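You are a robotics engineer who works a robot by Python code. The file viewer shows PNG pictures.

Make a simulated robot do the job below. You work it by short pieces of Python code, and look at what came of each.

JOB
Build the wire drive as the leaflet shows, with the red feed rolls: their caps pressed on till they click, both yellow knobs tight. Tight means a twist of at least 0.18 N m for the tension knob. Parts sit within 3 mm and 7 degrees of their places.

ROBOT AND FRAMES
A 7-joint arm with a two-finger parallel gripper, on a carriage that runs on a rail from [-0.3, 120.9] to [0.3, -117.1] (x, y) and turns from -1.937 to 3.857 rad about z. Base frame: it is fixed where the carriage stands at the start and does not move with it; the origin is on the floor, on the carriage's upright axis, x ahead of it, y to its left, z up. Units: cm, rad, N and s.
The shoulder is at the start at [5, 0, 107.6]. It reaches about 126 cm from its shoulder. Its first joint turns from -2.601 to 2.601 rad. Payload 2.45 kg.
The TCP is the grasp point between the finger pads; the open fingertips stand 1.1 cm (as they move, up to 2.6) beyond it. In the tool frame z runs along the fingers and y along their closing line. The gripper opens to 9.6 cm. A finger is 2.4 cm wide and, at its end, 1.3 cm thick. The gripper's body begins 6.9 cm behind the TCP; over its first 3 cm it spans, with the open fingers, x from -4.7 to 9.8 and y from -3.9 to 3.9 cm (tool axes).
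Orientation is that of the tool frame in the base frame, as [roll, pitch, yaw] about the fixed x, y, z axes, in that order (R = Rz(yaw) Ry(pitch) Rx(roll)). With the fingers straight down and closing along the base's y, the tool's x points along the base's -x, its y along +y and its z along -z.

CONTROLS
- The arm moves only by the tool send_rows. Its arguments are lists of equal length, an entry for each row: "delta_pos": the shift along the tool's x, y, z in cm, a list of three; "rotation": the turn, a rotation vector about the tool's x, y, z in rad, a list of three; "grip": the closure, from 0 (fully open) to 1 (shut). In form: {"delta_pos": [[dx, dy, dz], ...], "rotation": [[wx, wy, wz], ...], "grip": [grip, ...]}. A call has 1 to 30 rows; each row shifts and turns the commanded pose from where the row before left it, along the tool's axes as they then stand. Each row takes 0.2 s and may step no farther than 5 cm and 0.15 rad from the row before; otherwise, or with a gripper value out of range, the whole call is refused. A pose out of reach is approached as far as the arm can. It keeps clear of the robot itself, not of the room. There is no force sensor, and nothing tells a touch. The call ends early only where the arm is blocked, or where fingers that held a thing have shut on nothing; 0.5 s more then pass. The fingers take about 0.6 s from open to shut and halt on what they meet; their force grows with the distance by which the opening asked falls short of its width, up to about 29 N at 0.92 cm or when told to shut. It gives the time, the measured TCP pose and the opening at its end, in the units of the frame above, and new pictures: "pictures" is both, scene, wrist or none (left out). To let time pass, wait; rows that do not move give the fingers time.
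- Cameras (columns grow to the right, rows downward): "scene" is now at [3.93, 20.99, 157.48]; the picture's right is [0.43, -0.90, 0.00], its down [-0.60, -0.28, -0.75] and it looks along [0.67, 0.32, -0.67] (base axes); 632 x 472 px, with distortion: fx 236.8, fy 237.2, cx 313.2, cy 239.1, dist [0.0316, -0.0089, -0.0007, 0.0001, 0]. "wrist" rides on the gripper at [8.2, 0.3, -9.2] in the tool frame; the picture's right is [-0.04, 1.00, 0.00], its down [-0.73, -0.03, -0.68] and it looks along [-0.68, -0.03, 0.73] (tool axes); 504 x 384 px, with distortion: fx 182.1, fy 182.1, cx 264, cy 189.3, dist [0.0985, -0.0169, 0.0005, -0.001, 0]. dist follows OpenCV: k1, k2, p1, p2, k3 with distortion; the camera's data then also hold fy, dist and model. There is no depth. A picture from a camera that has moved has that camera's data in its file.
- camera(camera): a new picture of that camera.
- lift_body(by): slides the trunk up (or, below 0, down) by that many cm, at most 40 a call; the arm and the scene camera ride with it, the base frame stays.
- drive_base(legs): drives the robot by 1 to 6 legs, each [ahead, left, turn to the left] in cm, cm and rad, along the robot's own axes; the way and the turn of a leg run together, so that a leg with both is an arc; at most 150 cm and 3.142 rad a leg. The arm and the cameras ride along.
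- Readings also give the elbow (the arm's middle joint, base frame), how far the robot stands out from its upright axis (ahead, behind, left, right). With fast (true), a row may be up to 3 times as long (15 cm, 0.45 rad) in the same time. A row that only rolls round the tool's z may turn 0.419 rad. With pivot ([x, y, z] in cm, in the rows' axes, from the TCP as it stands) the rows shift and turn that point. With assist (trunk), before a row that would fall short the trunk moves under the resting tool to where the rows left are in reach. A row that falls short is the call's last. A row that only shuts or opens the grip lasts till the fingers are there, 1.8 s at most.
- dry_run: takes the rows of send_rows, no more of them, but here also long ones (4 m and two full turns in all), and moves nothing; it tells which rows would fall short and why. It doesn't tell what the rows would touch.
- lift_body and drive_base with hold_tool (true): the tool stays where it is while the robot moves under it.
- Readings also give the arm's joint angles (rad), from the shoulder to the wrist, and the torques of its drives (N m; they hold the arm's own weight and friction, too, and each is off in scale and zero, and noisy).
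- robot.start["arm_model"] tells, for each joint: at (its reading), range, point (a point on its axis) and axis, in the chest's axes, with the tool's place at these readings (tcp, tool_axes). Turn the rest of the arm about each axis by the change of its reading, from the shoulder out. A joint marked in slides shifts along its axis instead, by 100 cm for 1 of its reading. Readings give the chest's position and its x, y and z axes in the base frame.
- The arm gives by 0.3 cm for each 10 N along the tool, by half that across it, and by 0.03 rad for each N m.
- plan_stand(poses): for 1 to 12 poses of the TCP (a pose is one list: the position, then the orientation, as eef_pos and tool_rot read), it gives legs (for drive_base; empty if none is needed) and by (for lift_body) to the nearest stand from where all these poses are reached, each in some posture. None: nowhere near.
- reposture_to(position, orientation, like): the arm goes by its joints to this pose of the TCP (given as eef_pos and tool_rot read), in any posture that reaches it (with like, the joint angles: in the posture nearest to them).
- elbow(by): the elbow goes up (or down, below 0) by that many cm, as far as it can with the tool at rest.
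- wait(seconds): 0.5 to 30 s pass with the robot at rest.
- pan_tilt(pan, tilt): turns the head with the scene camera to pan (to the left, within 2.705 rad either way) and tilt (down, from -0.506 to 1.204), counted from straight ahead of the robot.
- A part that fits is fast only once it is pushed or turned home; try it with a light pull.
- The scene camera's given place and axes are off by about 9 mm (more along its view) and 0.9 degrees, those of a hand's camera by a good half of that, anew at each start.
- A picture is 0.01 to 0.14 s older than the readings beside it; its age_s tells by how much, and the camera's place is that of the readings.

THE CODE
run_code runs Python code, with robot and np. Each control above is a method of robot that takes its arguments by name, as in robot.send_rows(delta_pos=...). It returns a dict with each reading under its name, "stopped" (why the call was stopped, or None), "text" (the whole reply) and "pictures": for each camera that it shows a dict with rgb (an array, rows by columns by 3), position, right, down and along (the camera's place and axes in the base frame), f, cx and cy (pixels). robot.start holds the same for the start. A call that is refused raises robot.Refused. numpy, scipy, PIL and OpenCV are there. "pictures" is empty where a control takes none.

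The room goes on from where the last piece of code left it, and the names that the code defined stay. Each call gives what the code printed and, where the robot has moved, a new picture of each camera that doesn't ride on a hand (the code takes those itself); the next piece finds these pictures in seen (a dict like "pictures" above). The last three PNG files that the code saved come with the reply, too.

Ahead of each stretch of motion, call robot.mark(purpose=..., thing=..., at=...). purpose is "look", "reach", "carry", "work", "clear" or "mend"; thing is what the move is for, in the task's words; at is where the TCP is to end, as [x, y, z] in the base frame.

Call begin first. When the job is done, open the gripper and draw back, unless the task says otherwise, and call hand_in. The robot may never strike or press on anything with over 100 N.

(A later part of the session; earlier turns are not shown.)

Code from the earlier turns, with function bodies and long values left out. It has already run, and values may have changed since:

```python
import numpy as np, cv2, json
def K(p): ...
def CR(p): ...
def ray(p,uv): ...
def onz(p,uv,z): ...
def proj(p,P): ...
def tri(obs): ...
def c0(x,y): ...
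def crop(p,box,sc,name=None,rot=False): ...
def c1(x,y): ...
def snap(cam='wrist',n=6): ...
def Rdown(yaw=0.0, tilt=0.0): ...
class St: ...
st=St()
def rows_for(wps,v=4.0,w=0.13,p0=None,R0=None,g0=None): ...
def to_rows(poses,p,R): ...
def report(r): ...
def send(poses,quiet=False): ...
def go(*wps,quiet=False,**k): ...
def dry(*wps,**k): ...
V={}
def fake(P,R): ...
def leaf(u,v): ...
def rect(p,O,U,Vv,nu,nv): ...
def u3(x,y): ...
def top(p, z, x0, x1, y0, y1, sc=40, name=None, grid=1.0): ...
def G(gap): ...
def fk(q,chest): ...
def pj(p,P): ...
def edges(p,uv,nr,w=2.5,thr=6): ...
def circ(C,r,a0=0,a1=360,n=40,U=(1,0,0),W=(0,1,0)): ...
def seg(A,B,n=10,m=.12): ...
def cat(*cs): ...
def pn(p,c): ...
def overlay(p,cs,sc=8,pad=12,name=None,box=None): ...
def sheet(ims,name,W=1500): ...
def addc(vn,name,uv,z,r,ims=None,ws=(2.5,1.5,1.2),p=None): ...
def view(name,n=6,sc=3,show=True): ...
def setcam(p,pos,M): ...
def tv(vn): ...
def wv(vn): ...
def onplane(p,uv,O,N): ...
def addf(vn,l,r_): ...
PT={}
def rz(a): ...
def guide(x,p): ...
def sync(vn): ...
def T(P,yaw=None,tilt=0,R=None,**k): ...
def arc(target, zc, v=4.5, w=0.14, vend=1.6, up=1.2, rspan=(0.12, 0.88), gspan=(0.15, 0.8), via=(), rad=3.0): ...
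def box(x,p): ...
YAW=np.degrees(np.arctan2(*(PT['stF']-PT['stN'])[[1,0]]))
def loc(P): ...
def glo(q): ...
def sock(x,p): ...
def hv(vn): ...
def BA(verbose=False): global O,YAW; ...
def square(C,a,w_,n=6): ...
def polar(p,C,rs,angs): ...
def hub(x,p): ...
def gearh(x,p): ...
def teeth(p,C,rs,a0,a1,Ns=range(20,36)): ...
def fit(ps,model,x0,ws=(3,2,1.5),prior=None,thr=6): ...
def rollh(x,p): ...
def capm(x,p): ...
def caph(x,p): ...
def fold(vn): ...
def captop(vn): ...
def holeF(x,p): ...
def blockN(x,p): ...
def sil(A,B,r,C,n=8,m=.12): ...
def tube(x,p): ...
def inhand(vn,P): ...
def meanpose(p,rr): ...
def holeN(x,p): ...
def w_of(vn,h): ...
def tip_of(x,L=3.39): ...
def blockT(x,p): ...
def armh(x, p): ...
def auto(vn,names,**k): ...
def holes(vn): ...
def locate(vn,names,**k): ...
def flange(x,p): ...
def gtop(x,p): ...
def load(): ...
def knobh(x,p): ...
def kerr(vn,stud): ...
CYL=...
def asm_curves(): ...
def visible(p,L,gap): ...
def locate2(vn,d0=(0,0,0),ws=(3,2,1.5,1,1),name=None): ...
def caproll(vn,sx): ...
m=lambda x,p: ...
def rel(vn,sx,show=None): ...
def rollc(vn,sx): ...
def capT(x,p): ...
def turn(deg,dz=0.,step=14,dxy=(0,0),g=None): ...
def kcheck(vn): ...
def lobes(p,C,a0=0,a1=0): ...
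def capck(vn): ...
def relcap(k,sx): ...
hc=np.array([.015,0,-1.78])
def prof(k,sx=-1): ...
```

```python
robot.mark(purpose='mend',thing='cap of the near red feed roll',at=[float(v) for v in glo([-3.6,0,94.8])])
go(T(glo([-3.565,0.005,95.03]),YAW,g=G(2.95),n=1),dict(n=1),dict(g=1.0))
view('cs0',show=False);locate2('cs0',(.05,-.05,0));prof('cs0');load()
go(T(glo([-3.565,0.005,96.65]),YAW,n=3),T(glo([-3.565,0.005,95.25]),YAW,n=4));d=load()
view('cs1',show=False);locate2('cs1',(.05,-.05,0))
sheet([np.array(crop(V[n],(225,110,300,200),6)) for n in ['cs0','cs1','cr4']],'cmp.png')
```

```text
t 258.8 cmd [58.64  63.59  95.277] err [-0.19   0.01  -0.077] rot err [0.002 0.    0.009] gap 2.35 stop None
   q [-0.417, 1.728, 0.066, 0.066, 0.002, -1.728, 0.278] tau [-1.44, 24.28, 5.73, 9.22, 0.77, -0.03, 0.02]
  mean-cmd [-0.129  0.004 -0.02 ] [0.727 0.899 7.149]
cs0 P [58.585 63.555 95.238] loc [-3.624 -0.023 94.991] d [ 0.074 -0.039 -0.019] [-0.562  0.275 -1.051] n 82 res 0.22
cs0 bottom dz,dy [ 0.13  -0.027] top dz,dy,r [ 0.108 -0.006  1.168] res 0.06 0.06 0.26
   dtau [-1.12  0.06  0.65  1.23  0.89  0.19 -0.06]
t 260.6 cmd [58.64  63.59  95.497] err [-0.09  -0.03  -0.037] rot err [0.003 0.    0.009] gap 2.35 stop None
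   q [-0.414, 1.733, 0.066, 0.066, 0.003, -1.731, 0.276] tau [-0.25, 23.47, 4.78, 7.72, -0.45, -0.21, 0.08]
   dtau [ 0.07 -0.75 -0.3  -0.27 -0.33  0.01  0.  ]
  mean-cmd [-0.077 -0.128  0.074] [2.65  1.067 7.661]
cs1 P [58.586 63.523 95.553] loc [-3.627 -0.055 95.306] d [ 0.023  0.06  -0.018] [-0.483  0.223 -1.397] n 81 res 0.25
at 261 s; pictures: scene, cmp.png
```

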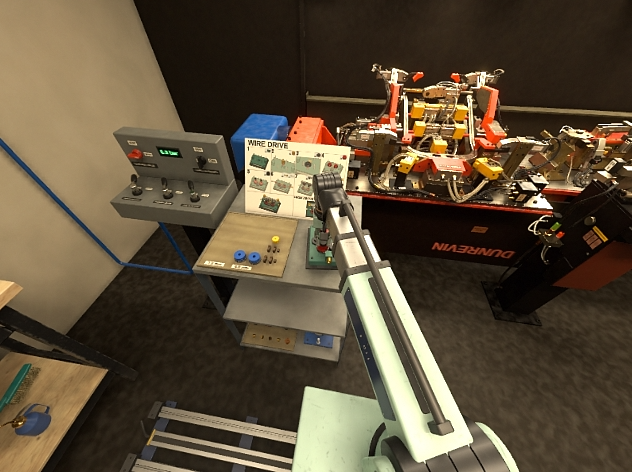

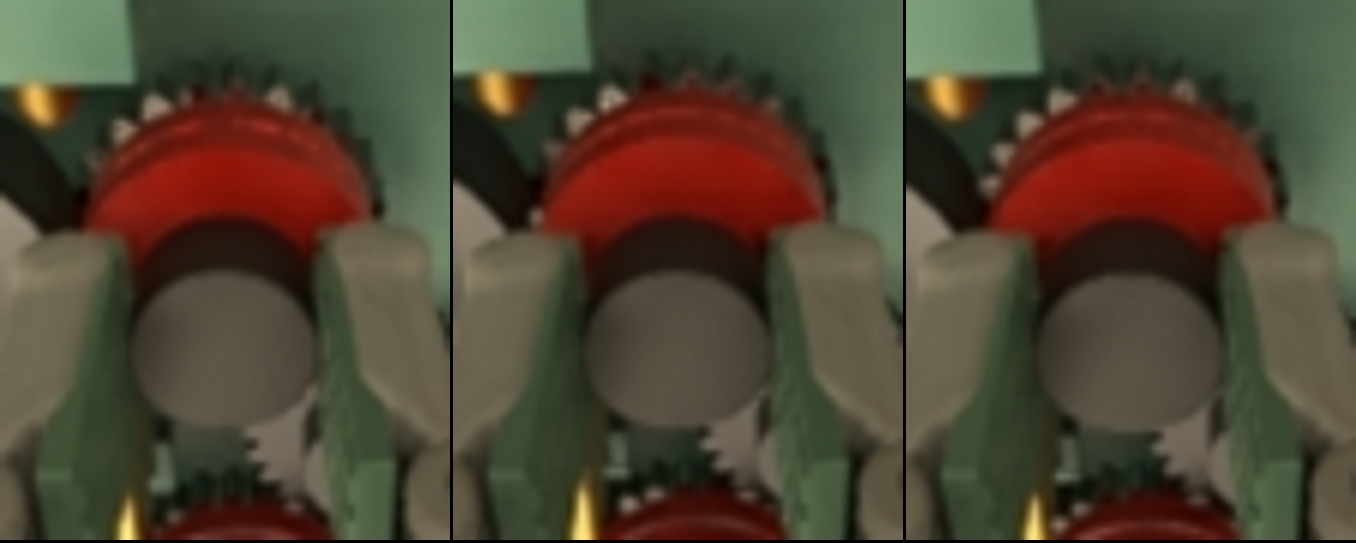

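```python
robot.mark(purpose='work',thing='cap of the near red feed roll',at=[float(v) for v in glo([-3.6,0,94.8])])
go(T(glo([-3.565,0.01,93.9]),YAW,n=4));load()
view('cs2',show=False);locate2('cs2',(.05,-.05,0));prof('cs2')
go(T(glo([-3.565,0.01,94.82]),YAW,n=3));load()
view('cs3',show=False);locate2('cs3',(.05,-.05,0));prof('cs3')
```

```text
t 261.9 cmd [58.639 63.595 94.147] err [-0.089 -0.065  0.713] rot err [ 0.007 -0.003  0.011] gap 2.35 stop None
   q [-0.414, 1.721, 0.066, 0.066, 0.005, -1.716, 0.274] tau [0.65, 8.15, 1.91, 2.05, -0.84, -0.36, 0.16]
   dtau [  0.97 -16.07  -3.17  -5.94  -0.72  -0.14   0.08]
  mean-cmd [-0.018 -0.056  0.785] [ 5.991 -2.617 10.558]
cs2 P [58.568 63.566 94.92 ] loc [-3.64  -0.01  94.673] d [-0.054  0.027 -0.012] [-0.56   0.089 -0.851] n 81 res 0.25
cs2 bottom dz,dy [ 0.009 -0.01 ] top dz,dy,r [-0.016  0.018  1.176] res 0.08 0.06 0.18
t 262.7 cmd [58.639 63.595 95.067] err [-0.089 -0.055 -0.217] rot err [ 0.006 -0.     0.009] gap 2.35 stop None
   q [-0.415, 1.723, 0.066, 0.066, 0.003, -1.719, 0.278] tau [-0.26, 28.19, 5.95, 9.76, -0.13, -0.1, 0.15]
   dtau [ 0.06  3.97  0.87  1.77 -0.01  0.12  0.07]
  mean-cmd [-0.059 -0.045 -0.13 ] [3.968 0.348 7.153]
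cs3 P [58.577 63.568 94.868] loc [-3.63  -0.009 94.622] d [-0.003  0.017 -0.069] [-0.468  0.291 -1.085] n 81 res 0.19
cs3 bottom dz,dy [ 0.018 -0.011] top dz,dy,r [-0.009  0.012  1.167] res 0.14 0.07 0.17
at 263 s; pictures: scene
```

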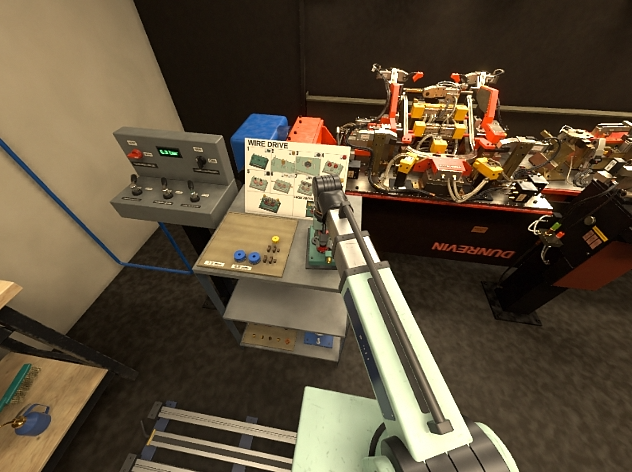

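```python
robot.mark(purpose='clear',thing='cap of the near red feed roll',at=[float(v) for v in glo([-3.6,0,98.5])])
go(T(glo([-3.565,0.01,94.55]),YAW,n=1),dict(n=1));load()
view('cs4',show=False);locate2('cs4',(.05,-.05,0));prof('cs4')
go(dict(g=G(3.3)));load()
view('cs5',show=False);locate2('cs5',(.05,-.05,0));prof('cs5')
sheet([np.array(crop(V[n],(225,110,300,200),6)) for n in ['cs4','cs5','cr9']],'cmp.png')
```

```text
t 263.4 cmd [58.639 63.595 94.797] err [-0.089 -0.055  0.053] rot err [ 0.005 -0.     0.009] gap 2.35 stop None
   q [-0.415, 1.721, 0.066, 0.066, 0.003, -1.719, 0.276] tau [-0.52, 22.96, 5.19, 7.48, -0.15, -0.13, 0.05]
   dtau [-0.2  -1.26  0.11 -0.51 -0.03  0.09 -0.03]
  mean-cmd [-0.076 -0.05   0.127] [3.311 0.799 7.883]
cs4 P [58.571 63.569 94.871] loc [-3.636 -0.007 94.624] d [ 0.007  0.024 -0.053] [-0.506  0.225 -1.318] n 81 res 0.21
cs4 bottom dz,dy [ 0.015 -0.005] top dz,dy,r [-0.014  0.02   1.169] res 0.1 0.05 0.2
t 263.9 cmd [58.639 63.595 94.797] err [-0.129  0.045  0.093] rot err [ 0.006 -0.     0.009] gap 3.31 stop None
   q [-0.415, 1.721, 0.066, 0.066, 0.003, -1.717, 0.276] tau [-0.4, 23.61, 5.33, 8.06, -0.24, -0.22, 0.07]
   dtau [-0.08 -0.61  0.25  0.07 -0.12  0.   -0.01]
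  mean-cmd [-0.067 -0.02   0.076] [ 4.27  -0.483  8.306]
cs5 P [58.573 63.59  94.803] loc [-3.631  0.013 94.557] d [ 0.001  0.015 -0.069] [-0.484  0.158 -1.115] n 71 res 0.25
cs5 bottom dz,dy [ 0.006 -0.006] top dz,dy,r [ 0.    -0.015  1.188] res 0.07 0.04 0.23
at 264 s; pictures: scene, cmp.png
```

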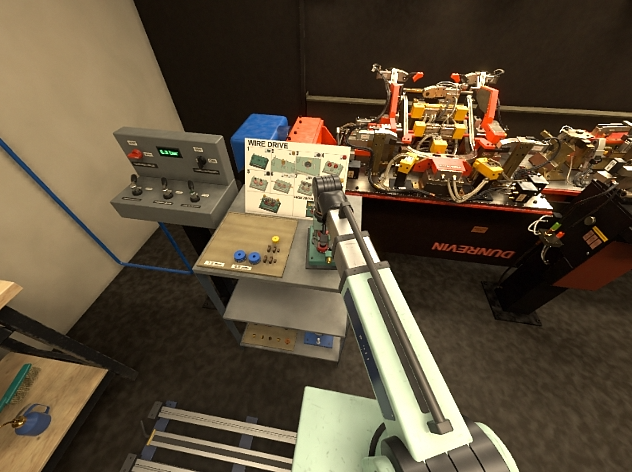

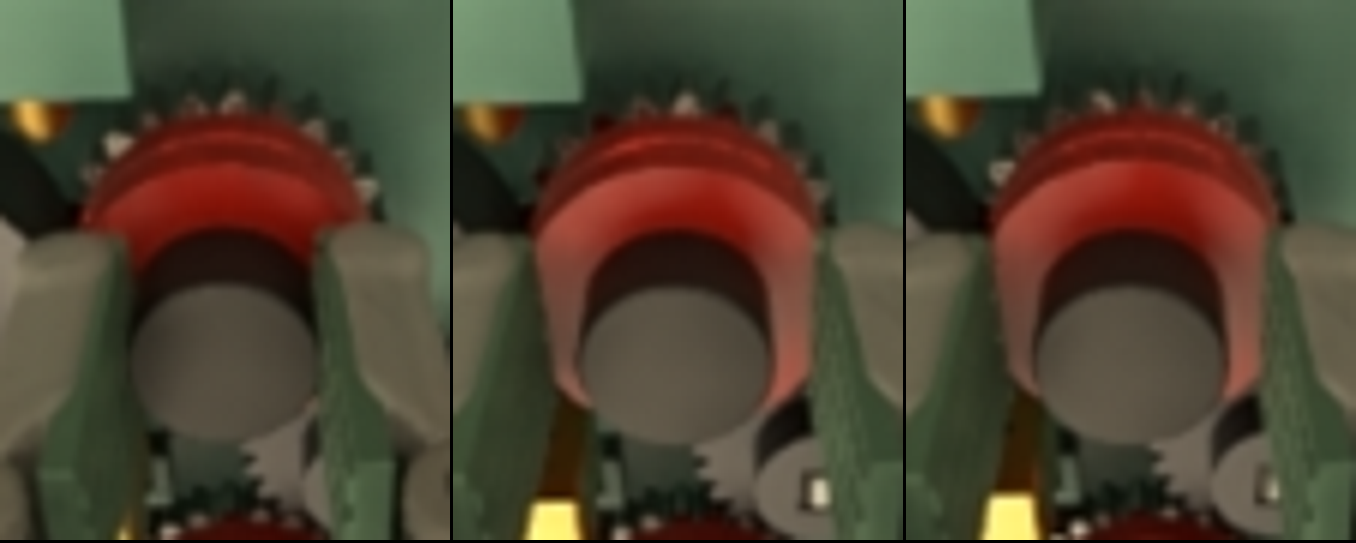

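```python
PT['capN']=glo([-3.613,0,93.02]);CYL[1]=(-3.613,0,91.7,93.03,1.19)
K=PT['knob2']
def foot(yaw,gap,z):
    c,s=np.cos(np.radians(yaw)),np.sin(np.radians(yaw));a=np.array([c,s,0]);b=np.array([-s,c,0]);out=[]
    for sg in(1,-1):
        q=[np.r_[K[:2],z]+sg*b*(gap/2+j*1.3)+a*i*1.2 for i,j in[(-1,0),(1,0),(1,1),(-1,1)]]
        out+=[seg(q[i],q[(i+1)%4],8,0) for i in range(4)]
    return cat(*out)
cand=[]
for k,p in V.items():
    if 'P0' not in p: continue
    q=wv(k);uv=pj(q,np.array([K]))[0];v=K-np.array(q['position'])
    if 40<uv[0]<470 and 30<uv[1]<250 and v@np.array(q['along'])>0: cand.append((round(-v[2]/np.linalg.norm(v),2),round(np.linalg.norm(v),1),k))
cand.sort(reverse=True);print(cand[:8])
ims=[]
for k in [cand[0][2],'cr0']:
    for yaw in(82,112,142): ims.append(overlay(wv(k),[foot(yaw,3.7,88.2)],4,22))
sheet(ims,'cmp.png',W=1700)
```

```text
[(np.float64(0.9), np.float64(14.9), 'u0'), (np.float64(0.86), np.float64(12.6), 'u2'), (np.float64(0.86), np.float64(12.6), 'u1'), (np.float64(0.81), np.float64(26.1), 'p0'), (np.float64(0.78), np.float64(16.7), 'c0'), (np.float64(0.75), np.float64(26.5), 'd0'), (np.float64(0.75), np.float64(17.8), 'd1'), (np.float64(0.7), np.float64(31.8), 'b0')]
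at 264 s; pictures: cmp.png
```

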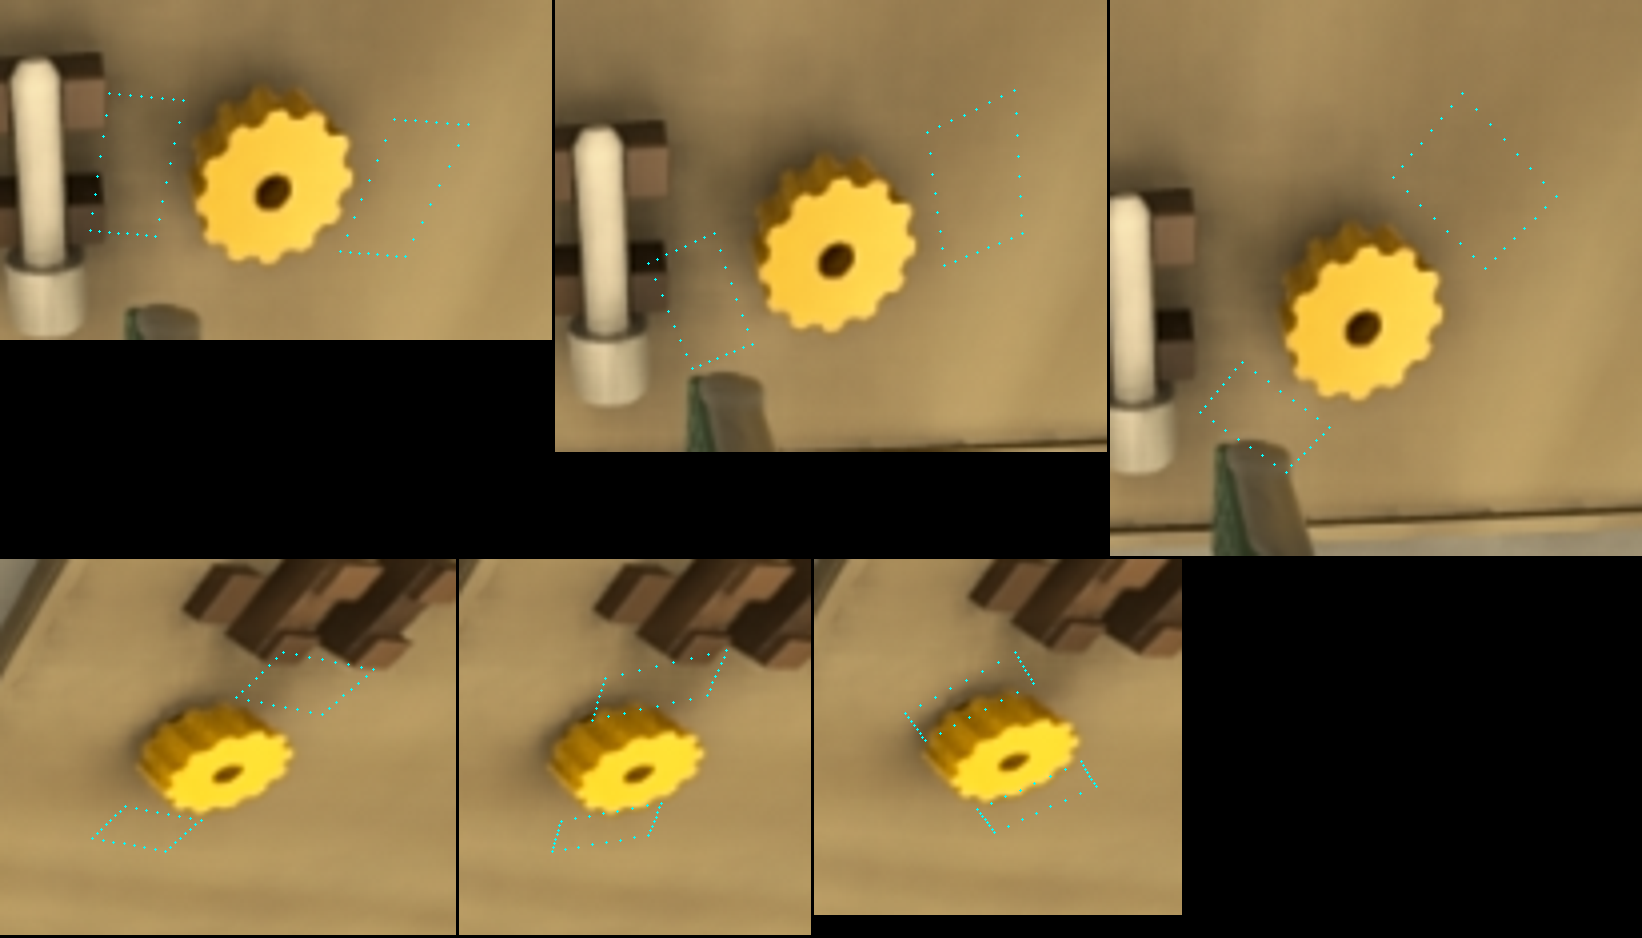

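```python
robot.mark(purpose='reach',thing='second yellow tension knob',at=[float(v) for v in K+[0,0,1.42]])
send(arc(T(K+[0,0,4.2],142,g=G(3.8)),99.0,w=.145,rspan=(.1,.95)))
view('m20',sc=3)
ims=locate('m20',['knob2','blue1','blue2','capF','capN','scrN','scrF','sq'])
print('knob in hand',inhand('m20',K))
print(relcap('m20',-1),relcap('m20',1))
```

```text
t 268.5 cmd [61.756 82.12  92.895] err [ 0.034 -0.     0.085] rot err [0.001 0.008 0.007] gap 3.63 stop None
   q [-0.639, 1.669, 0.126, 0.126, 0.005, -1.674, -1.848] tau [-0.32, 29.27, 2.95, 4.99, -0.16, -0.12, 0.14]
  mean-cmd [0.026 0.007 0.084] [0.576 6.227 6.166]
  m20 knob2 d [-0.038  0.07 ] r 0.312 res 0.05
  m20 blue1 d [-0.061  0.095] r 0.493 res 0.09
  m20 blue2 d [0.002 0.08 ] r 0.486 res 0.13
capF out
  m20 capN d [-0.043  0.062] r 1.172 res 0.00
scrN out
  m20 scrF d [0.072 0.054] r 0.500 res 0.39
  sq [0. 0.] 0.56 nan
m20 P [61.793 82.104 92.917] loc [ 1.925 17.965 92.67 ] d [ 0.011 -0.023 -0.061] [-4.126  6.725  1.692] res px [0.307 0.354 0.119 0.146 1.378 1.2  ]
knob in hand [ 0.005 -0.036 -4.223]
None None
at 269 s; pictures: scene, m20.png
```

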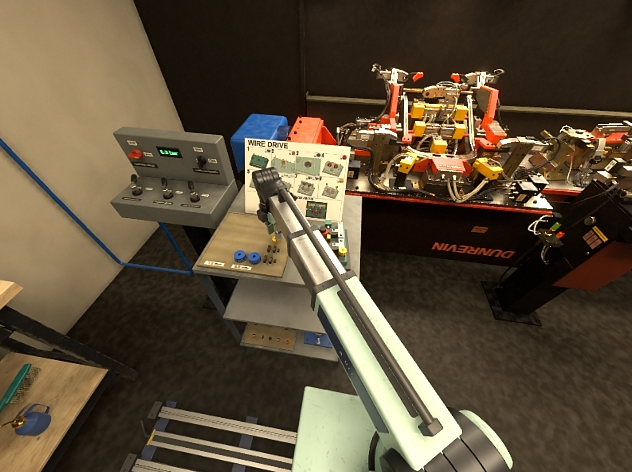

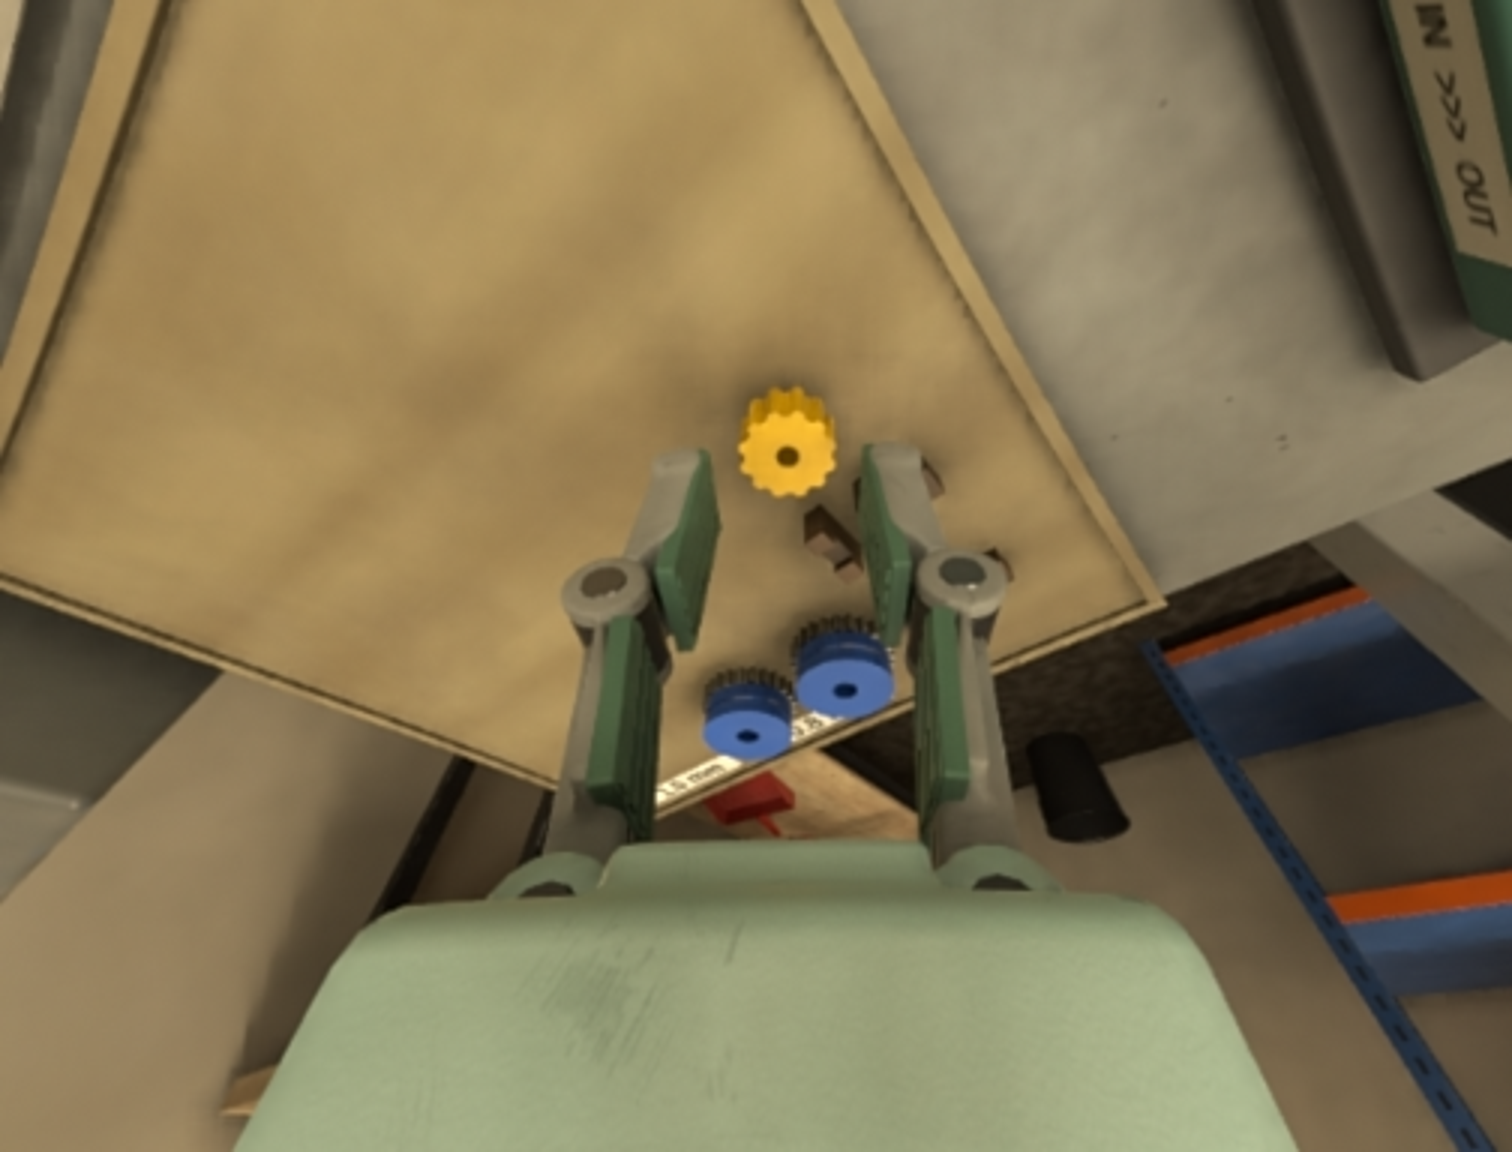

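```python
locate('m20',['knob2','blue1','blue2']);print('knob in hand',inhand('m20',K))
fold('m20')
go(T(K+[0,0,1.42],142,n=3))
view('m21',show=False);locate('m21',['knob2','blue1','blue2']);e=inhand('m21',K);print('knob in hand',e)
```

```text
m20 knob2 d [-0.027  0.006] r 0.311 res 0.05
  m20 blue1 d [-0.066  0.026] r 0.493 res 0.09
  m20 blue2 d [ 0.016 -0.024] r 0.486 res 0.13
m20 P [61.807 82.063 92.955] loc [ 1.934 17.923 92.708] d [ 0.026 -0.064 -0.023] [0.671 0.068 1.223] res px [0.022 0.105 0.166]
knob in hand [ 0.051 -0.026 -4.261]
t 269.6 cmd [61.756 82.12  90.115] err [-0.186  0.11  -0.055] rot err [ 0.002 -0.004 -0.004] gap 3.63 stop None
   q [-0.642, 1.63, 0.124, 0.124, 0.0, -1.625, -1.836] tau [-0.52, 29.19, 1.83, 3.73, -0.14, -0.08, 0.1]
  mean-cmd [-0.095  0.106  0.02 ] [ 2.103 -4.569 -3.852]
  m21 knob2 d [-0.016  0.061] r 0.315 res 0.03
  m21 blue1 d [0.031 0.061] r 0.492 res 0.08
  m21 blue2 d [0.05  0.039] r 0.493 res 0.07
m21 P [61.69  82.151 90.162] loc [ 1.828 18.025 89.915] d [ 0.028 -0.076  0.027] [0.358 0.344 1.65 ] res px [0.047 0.025 0.058]
knob in hand [-0.068 -0.011 -1.467]
at 270 s; pictures: scene
```

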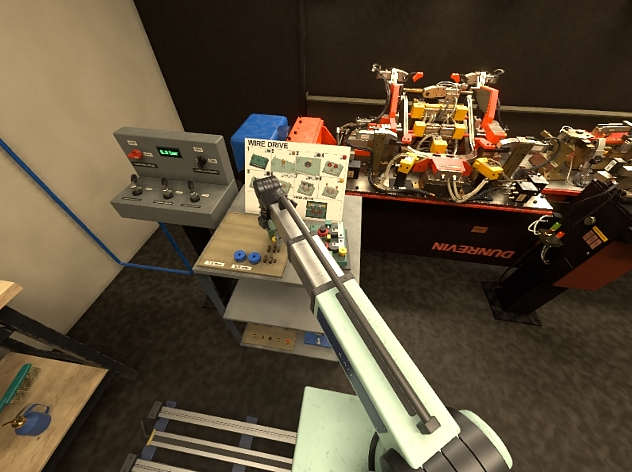

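```python
go(dict(p=st.p+[.03,-.02,-.02],g=1.0))
robot.mark(purpose='carry',thing='second yellow tension knob',at=[float(v) for v in np.r_[PT['stF'][:2],95.85]])
send(arc(T(np.r_[PT['stF'][:2]+[-.08,.03],97.5],182),99.0,vend=1.2))
view('m22',sc=3);locate2('m22',(.15,-.15,.05),name='ov.png')
xh=fit(hv('m22'),knobh,[0,0,-1.45,.32],ws=(2.5,1.5,1),prior=[1,1,.001,.1]);print(xh,fit.res)
e=kerr('m22','stF')
```

```text
t 270.4 cmd [61.786 82.1   90.095] err [-0.216  0.14  -0.055] rot err [ 0.002 -0.004 -0.004] gap 2.64 stop None
   q [-0.642, 1.63, 0.124, 0.124, 0.0, -1.625, -1.836] tau [-0.64, 29.8, 1.96, 3.74, -0.17, -0.22, 0.07]
t 273.0 cmd [70.307 58.398 97.5  ] err [-0.127 -0.018 -0.1  ] rot err [ 0.002  0.002 -0.001] gap 2.64 stop None
   q [-0.278, 1.738, 0.113, 0.113, 0.002, -1.738, -2.901] tau [-0.76, 28.36, 5.26, 8.33, -0.19, -0.05, 0.09]
  mean-cmd [-0.211  0.023 -0.044] [ 1.627  0.113 -1.556]
m22 P [70.206 58.353 97.37 ] loc [ 7.238 -6.665 97.123] d [ 0.11  -0.069 -0.086] [-0.346 -0.122 -0.058] n 61 res 0.23
[-0.053 -0.018 -1.45   0.32 ] 0.023831052363934714
knob bottom - stud top [-0.129  0.009  0.368] tilt [-0.01  -1.281]
at 273 s; pictures: scene, m22.png, ov.png
```

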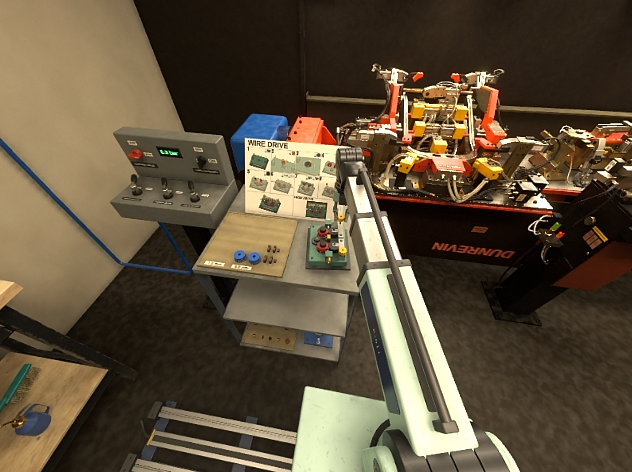

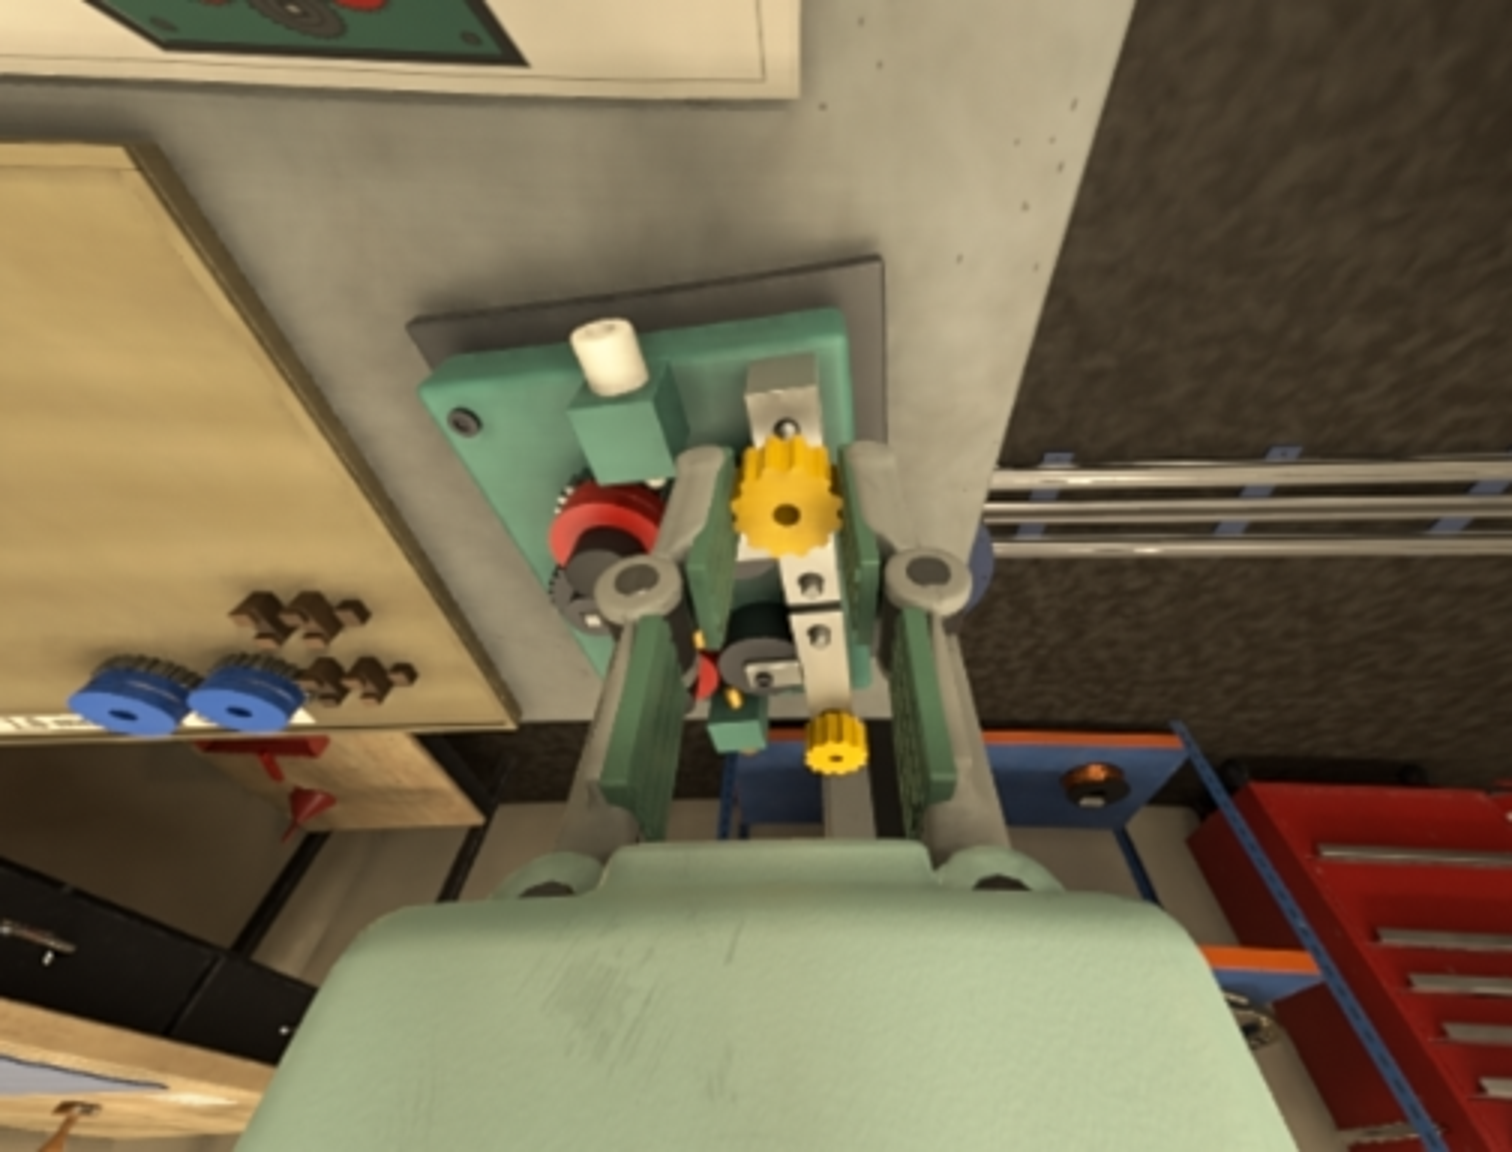

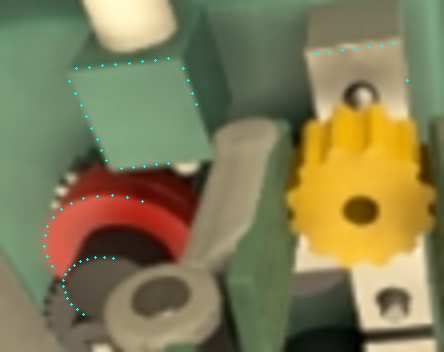

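```python
tau0=np.array(st.r['joint torques'])
fold('m22')
go(dict(p=st.p+[-e[0]-.02,-e[1],-.25],n=2))
view('m23',show=False);locate2('m23',(.11,-.07,-.08));e=kerr('m23','stF');load()
if np.hypot(*e[:2])<.07:
    go(dict(p=st.p+[-e[0]/2,-e[1]/2,-.75],n=3));load()
    view('m24',show=False);locate2('m24',(.11,-.07,-.08));e=kerr('m24','stF')
    crop(V['m24'],(215,100,310,210),7,'cmp.png')
```

```text
t 273.9 cmd [70.315 58.344 97.12 ] err [-0.175  0.056  0.01 ] rot err [ 0.     0.002 -0.001] gap 2.64 stop None
   q [-0.274, 1.735, 0.113, 0.113, 0.002, -1.735, -2.901] tau [-0.79, 27.52, 5.22, 7.91, -0.17, -0.08, 0.07]
  mean-cmd [-0.142 -0.054  0.057] [ 0.806 -0.021 -2.062]
m23 P [70.269 58.281 97.103] loc [ 7.292 -6.744 96.856] d [ 0.097 -0.009 -0.075] [-0.286 -0.045 -0.125] n 62 res 0.30
knob bottom - stud top [-0.066 -0.061  0.101] tilt [-0.08  -1.801]
   dtau [-0.03 -0.84 -0.04 -0.42  0.02 -0.03 -0.02]
at 274 s; pictures: scene
```

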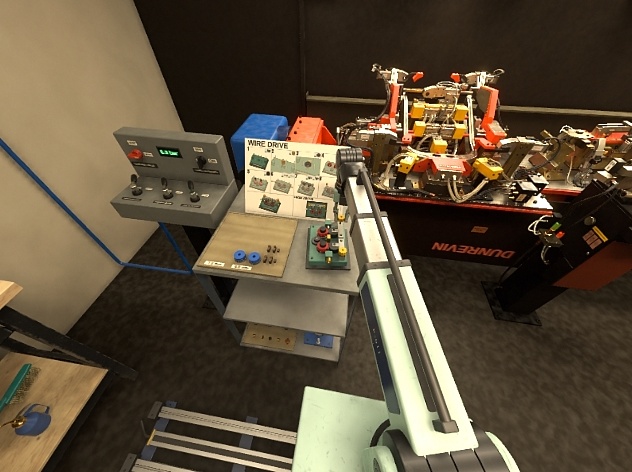

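```python
p1=st.p+[.055,.05,-.05]
go(dict(p=p1,n=1),dict(p=p1+[0,0,-.55],n=2));d=load()
view('m24',show=False);locate2('m24',(.11,-.05,-.08));e=kerr('m24','stF')
if d[1]>-3 and e[2]<-.35:
    go(dict(p=np.r_[st.p[:2]-e[:2]/2,95.80],n=2));load()
    view('m25',show=False);locate2('m25',(.11,-.05,-.08));e=kerr('m25','stF')
    crop(V['m25'],(215,100,310,210),7,'cmp.png')
```

```text
t 274.9 cmd [70.37  58.394 96.52 ] err [-0.32  -0.004  0.01 ] rot err [ 0.     0.002 -0.001] gap 2.64 stop None
   q [-0.276, 1.726, 0.113, 0.113, 0.002, -1.726, -2.899] tau [0.03, 27.99, 4.75, 7.92, -0.16, -0.09, -0.02]
   dtau [ 0.79 -0.37 -0.51 -0.41  0.03 -0.04 -0.11]
  mean-cmd [-0.19  -0.033  0.06 ] [ 0.613 -0.172 -2.128]
m24 P [70.238 58.378 96.502] loc [ 7.274 -6.645 96.255] d [ 0.059  0.017 -0.078] [-0.314 -0.069  0.127] n 59 res 0.31
knob bottom - stud top [-0.096  0.035 -0.5  ] tilt [-0.254 -1.58 ]
t 275.6 cmd [70.418 58.377 95.8  ] err [-0.188  0.103  0.02 ] rot err [ 0.     0.003 -0.001] gap 2.64 stop None
   q [-0.276, 1.716, 0.113, 0.113, 0.003, -1.717, -2.899] tau [0.32, 28.24, 6.5, 10.38, -0.27, 0.4, 0.03]
   dtau [ 1.08 -0.12  1.24  2.05 -0.08  0.45 -0.06]
  mean-cmd [-0.215  0.047  0.09 ] [ 1.451  1.397 -2.069]
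m25 P [70.299 58.391 95.891] loc [ 7.336 -6.64  95.645] d [ 0.097 -0.032  0.001] [0.012 0.136 0.195] n 51 res 0.21
knob bottom - stud top [-0.041  0.052 -1.11 ] tilt [ 1.52  -2.745]
at 276 s; pictures: scene, cmp.png
```

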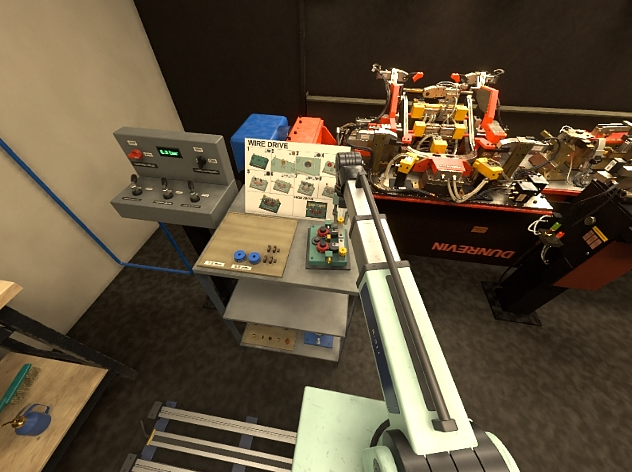

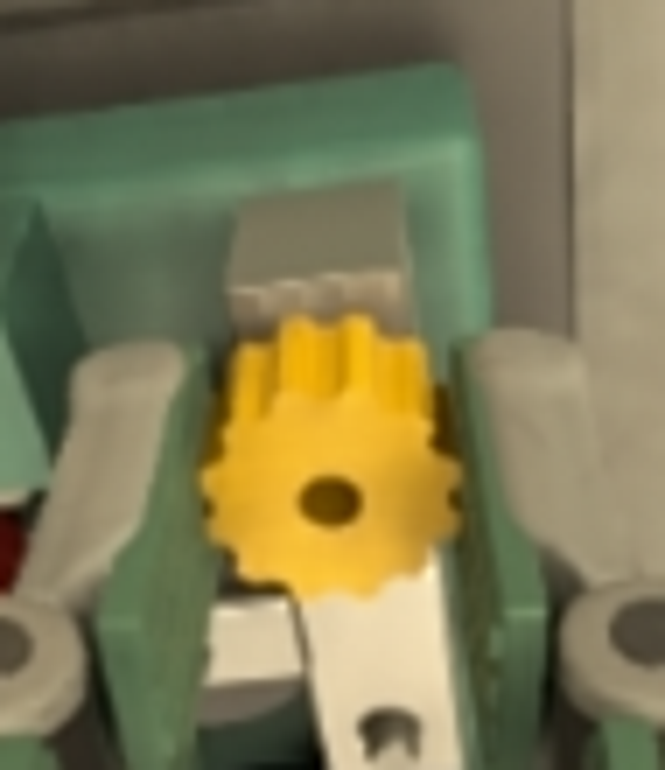

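```python
robot.mark(purpose='work',thing='second yellow tension knob (far stud)',at=[float(v) for v in np.r_[PT['stF'][:2],95.6]])
p0=kcheck('m26')
turn(28,-.1,dxy=(-.01,-.01));load()
turn(300,-.085,step=18);load()
kcheck('m27');view('m28',sc=2);locate2('m28',(.11,-.05,-.05));e=kerr('m28','stF')
print(relcap('m28',-1),relcap('m28',1))
```

```text
knob [-0.053 -0.019] lobe phase 12.5 z 95.89 twist -0.03 q7 -2.899
t 276.6 cmd [70.408 58.367 95.7  ] err [-0.178  0.163  0.11 ] rot err [-0.001 -0.     0.005] gap 2.64 stop None
   q [-0.278, 1.716, 0.113, 0.113, 0.002, -1.714, -2.414] tau [0.17, 24.4, 6.36, 10.19, -0.61, 0.46, 0.14]
   dtau [ 0.93 -3.96  1.1   1.86 -0.42  0.51  0.05]
t 280.6 cmd [70.408 58.367 95.615] err [-0.268 -0.067  0.145] rot err [-0.002 -0.002 -0.007] gap 2.64 stop None
   q [-0.278, 1.716, 0.112, 0.112, 0.0, -1.712, 2.829] tau [-1.66, 28.47, 5.21, 8.75, 0.66, 0.04, 0.15]
   dtau [-0.9   0.11 -0.05  0.42  0.85  0.09  0.06]
   knob [-0.058 -0.012] lobe phase 12.7 z 95.79 twist 0.09 q7 2.829
  mean-cmd [-0.227  0.002  0.176] [-0.024 -3.474 -6.042]
m28 P [70.305 58.328 95.804] loc [ 7.334 -6.702 95.557] d [ 0.125 -0.04   0.013] [0.267 0.721 2.329] n 211 res 0.28
knob bottom - stud top [-0.038  0.01  -1.198] tilt [-2.767 -1.521]
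(array([ 0.086, -0.067]), array([ 0.147, -0.021]), np.float64(1.245), np.float64(0.13), np.float64(0.41), np.float64(21.9)) (array([ 0.032, -0.036]), array([ 0.135, -0.027]), np.float64(1.186), np.float64(0.14), np.float64(0.25), np.float64(16.4))
at 281 s; pictures: scene, m28.png
```

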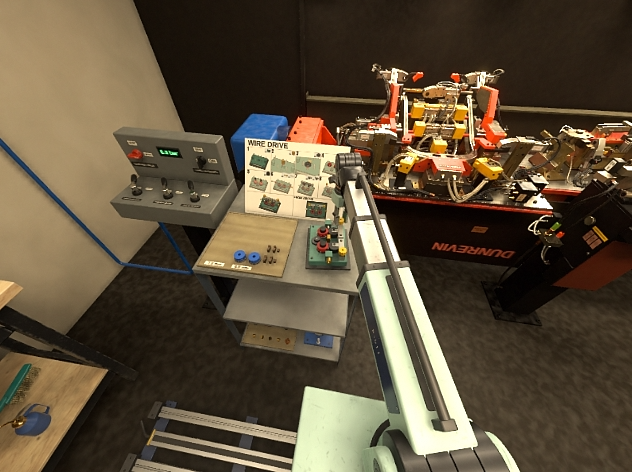

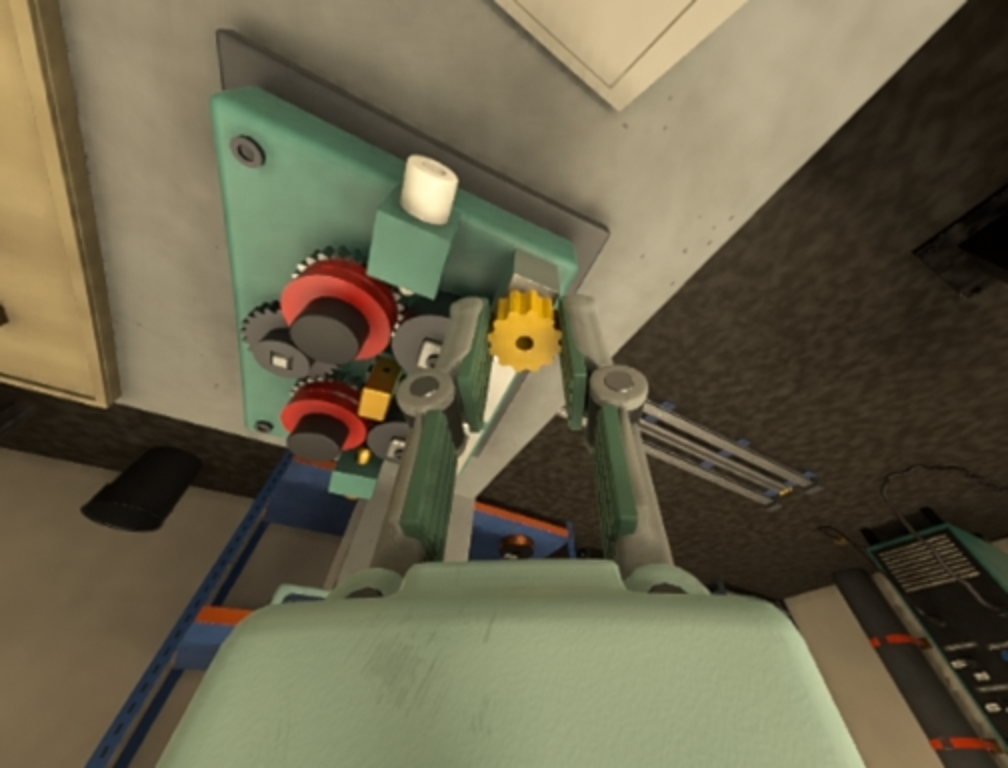

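```python
go(dict(p=st.p+[0,0,.1],g=G(3.6)),dict(n=1),quiet=True)
turn(-330,step=23.6)
go(dict(g=G(2.05)))
view('m30',show=False);locate2('m30',(.11,-.05,-.05))
xh[2]=(95.804-1.45)-V['m30']['P'][2];print(xh)
p0=kcheck('m31')
turn(330,-.092,step=18);load()
kcheck('m32');view('m33',show=False);locate2('m33',(.11,-.05,-.0));print('knob top local',loc(V['m33']['P'])[2]+xh[2])
```

```text
t 285.2 cmd [70.408 58.367 95.715] err [-0.108  0.013  0.095] rot err [ 0.    -0.002 -0.   ] gap 3.57 stop None
   q [-0.276, 1.716, 0.113, 0.113, 0.002, -1.712, -2.936] tau [-0.64, 28.15, 4.84, 7.49, -0.28, -0.17, -0.02]
t 286.0 cmd [70.408 58.367 95.715] err [-0.108  0.053  0.105] rot err [ 0.001 -0.002 -0.   ] gap 2.63 stop None
   q [-0.276, 1.716, 0.113, 0.113, 0.002, -1.712, -2.937] tau [0.04, 28.32, 4.29, 7.56, -0.72, -0.18, 0.06]
  mean-cmd [-0.077  0.073  0.136] [ 2.056 -3.426 -0.555]
m30 P [70.383 58.363 95.845] loc [ 7.416 -6.678 95.598] d [ 0.053 -0.076 -0.006] [0.011 0.378 0.256] n 57 res 0.23
[-0.053 -0.018 -1.491  0.32 ]
   knob [ 0.027 -0.016] lobe phase 11.6 z 95.85 twist 0.00 q7 -2.937
t 290.4 cmd [70.408 58.367 95.623] err [-0.088  0.003  0.147] rot err [-0.001 -0.006 -0.008] gap 2.63 stop None
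   q [-0.278, 1.714, 0.112, 0.112, -0.002, -1.709, 2.829] tau [-1.53, 31.6, 6.03, 9.98, 0.95, 0.13, 0.16]
   dtau [-0.77  3.24  0.77  1.65  1.14  0.18  0.07]
   knob [ 0.026 -0.01 ] lobe phase 12.7 z 95.78 twist 0.10 q7 2.829
  mean-cmd [-0.12   0.058  0.153] [-0.288 -6.113 -6.269]
m33 P [70.382 58.38  95.775] loc [ 7.416 -6.66  95.528] d [ 0.094 -0.044 -0.001] [0.24  0.524 2.157] n 207 res 0.30
knob top local 94.03699353560715
at 290 s; pictures: scene
```

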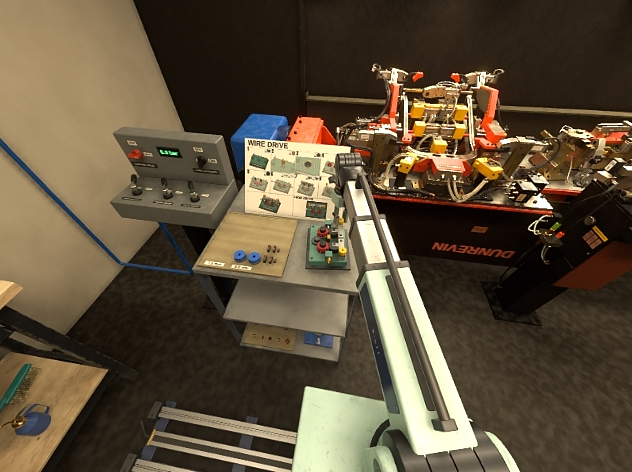

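```python
ztop=V['m33']['P'][2]+xh[2]
go(dict(p=st.p+[0,0,.06],g=G(3.6)),dict(n=1),quiet=True)
turn(-330,step=23.6)
go(dict(g=G(2.05)))
view('m34',show=False);locate2('m34',(.08,-.05,-.0))
xh[2]=ztop-V['m34']['P'][2];print(xh)
p0=kcheck('m35')
turn(330,-.095,step=18);load()
kcheck('m36');view('m37',show=False);locate2('m37',(.11,-.05,-.0));print('knob top local',loc(V['m37']['P'])[2]+xh[2])
```

```text
t 294.8 cmd [70.408 58.367 95.683] err [-0.108  0.013  0.267] rot err [ 0.    -0.002 -0.001] gap 3.66 stop None
   q [-0.278, 1.716, 0.113, 0.113, 0.002, -1.716, -2.936] tau [-0.38, 28.07, 4.76, 7.96, -0.25, -0.27, 0.03]
t 295.6 cmd [70.408 58.367 95.683] err [-0.118 -0.027  0.267] rot err [ 0.    -0.002 -0.001] gap 2.63 stop None
   q [-0.278, 1.716, 0.113, 0.113, 0.002, -1.716, -2.936] tau [-1.07, 28.67, 4.71, 7.92, 0.15, -0.06, 0.09]
  mean-cmd [-0.134  0.089  0.229] [ 0.663 -1.705  0.018]
m34 P [70.393 58.376 95.879] loc [ 7.427 -6.666 95.633] d [ 0.119 -0.079 -0.033] [-0.007  0.351  0.232] n 59 res 0.23
[-0.053 -0.018 -1.596  0.32 ]
   knob [ 0.02  -0.011] lobe phase 12.5 z 95.91 twist 0.03 q7 -2.936
t 300.5 cmd [70.408 58.367 95.588] err [-0.128 -0.037  0.272] rot err [-0.    -0.004 -0.002] gap 2.63 stop None
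   q [-0.276, 1.716, 0.112, 0.112, 0.0, -1.71, 2.826] tau [-0.49, 33.36, 6.05, 9.98, -0.27, 0.02, 0.04]
   dtau [ 0.27  5.    0.79  1.65 -0.08  0.07 -0.05]
   knob [ 0.008 -0.011] lobe phase 12.4 z 95.85 twist -0.02 q7 2.826
  mean-cmd [-0.112  0.023  0.258] [ 1.567 -5.575 -2.209]
m37 P [70.401 58.384 95.822] loc [ 7.436 -6.659 95.576] d [ 0.105 -0.006 -0.023] [0.273 0.696 0.45 ] n 210 res 0.26
knob top local 93.97998283956805
at 301 s; pictures: scene
```

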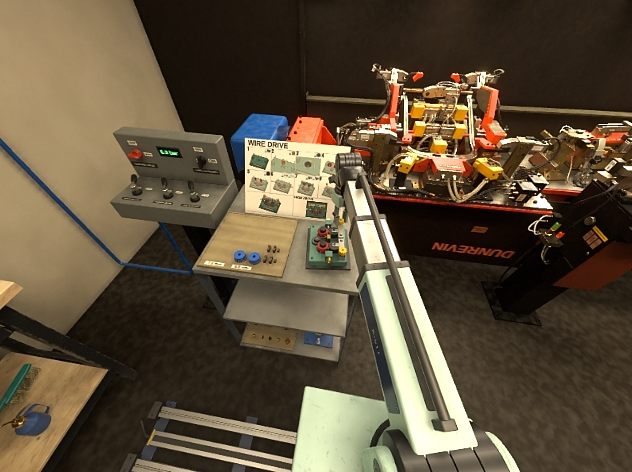

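```python
ztop=V['m37']['P'][2]+xh[2]-.03
go(dict(p=st.p+[0,0,-.08],g=G(3.6)),dict(n=1),quiet=True)
turn(-240,step=23.6)
go(dict(g=1.0))
view('m40',show=False);locate2('m40',(.08,-.05,-.0))
xh[2]=ztop-V['m40']['P'][2];print(xh)
p0=kcheck('m41');print(relcap('m40',-1),relcap('m40',1))
for i,a in enumerate([80,20,15,15,15,15,15,15,15]):
    turn(a,-.1*a/360,step=14 if a>30 else 8)
    ph=kcheck('m42_%d'%i)
    d=(ph-p0+15)%30-15
    if st.r['joint torques'][6]-.06>.26 or abs(d)>5: break
```

```text
t 304.7 cmd [70.408 58.367 95.508] err [-0.128 -0.047  0.372] rot err [ 0.007 -0.006 -0.003] gap 3.65 stop None
   q [-0.274, 1.716, 0.112, 0.112, 0.005, -1.707, -1.363] tau [-0.66, 28.01, 4.4, 7.32, -0.21, -0.09, 0.05]
t 305.5 cmd [70.408 58.367 95.508] err [-0.128 -0.047  0.372] rot err [ 0.007 -0.006 -0.001] gap 2.62 stop None
   q [-0.276, 1.716, 0.112, 0.112, 0.005, -1.707, -1.363] tau [-0.37, 28.3, 4.81, 7.1, -0.22, -0.15, 0.09]
  mean-cmd [-0.089  0.052  0.321] [ 5.042 -6.927 -2.093]
m40 P [70.376 58.28  95.859] loc [ 7.398 -6.759 95.613] d [ 0.058 -0.139  0.031] [ 0.984  0.008 -1.336] n 187 res 0.24
[-0.053 -0.018 -1.663  0.32 ]
   knob [ 0.058 -0.019] lobe phase -12.5 z 95.83 twist 0.03 q7 -1.363
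(array([ 0.03 , -0.085]), array([ 0.13 , -0.053]), np.float64(1.221), np.float64(0.09), np.float64(0.24), np.float64(21.2)) None
t 307.3 cmd [70.408 58.367 95.486] err [-0.128 -0.027  0.374] rot err [-0.002 -0.008  0.001] gap 2.62 stop None
   q [-0.278, 1.716, 0.112, 0.112, -0.002, -1.709, 0.033] tau [-0.09, 28.59, 4.46, 6.78, 0.0, -0.13, 0.12]
   knob [ 0.057 -0.015] lobe phase -14.8 z 95.87 twist 0.06 q7 0.033
t 308.5 cmd [70.408 58.367 95.48 ] err [-0.138  0.043  0.25 ] rot err [-0.001 -0.006  0.001] gap 2.62 stop None
   q [-0.278, 1.716, 0.112, 0.112, -0.002, -1.707, 0.379] tau [-0.13, 27.94, 2.84, 3.47, 0.19, -0.81, 0.26]
   knob [ 0.063 -0.011] lobe phase -14.6 z 95.8 twist 0.20 q7 0.379
t 309.4 cmd [70.408 58.367 95.476] err [-0.168  0.053  0.244] rot err [ 0.    -0.006  0.005] gap 2.62 stop None
   q [-0.276, 1.716, 0.112, 0.112, 0.002, -1.709, 0.637] tau [-0.58, 27.96, 3.12, 4.69, -0.34, -0.81, 0.39]
   knob [ 0.102 -0.006] lobe phase -12.5 z 95.79 twist 0.33 q7 0.637
at 309 s; pictures: scene
```

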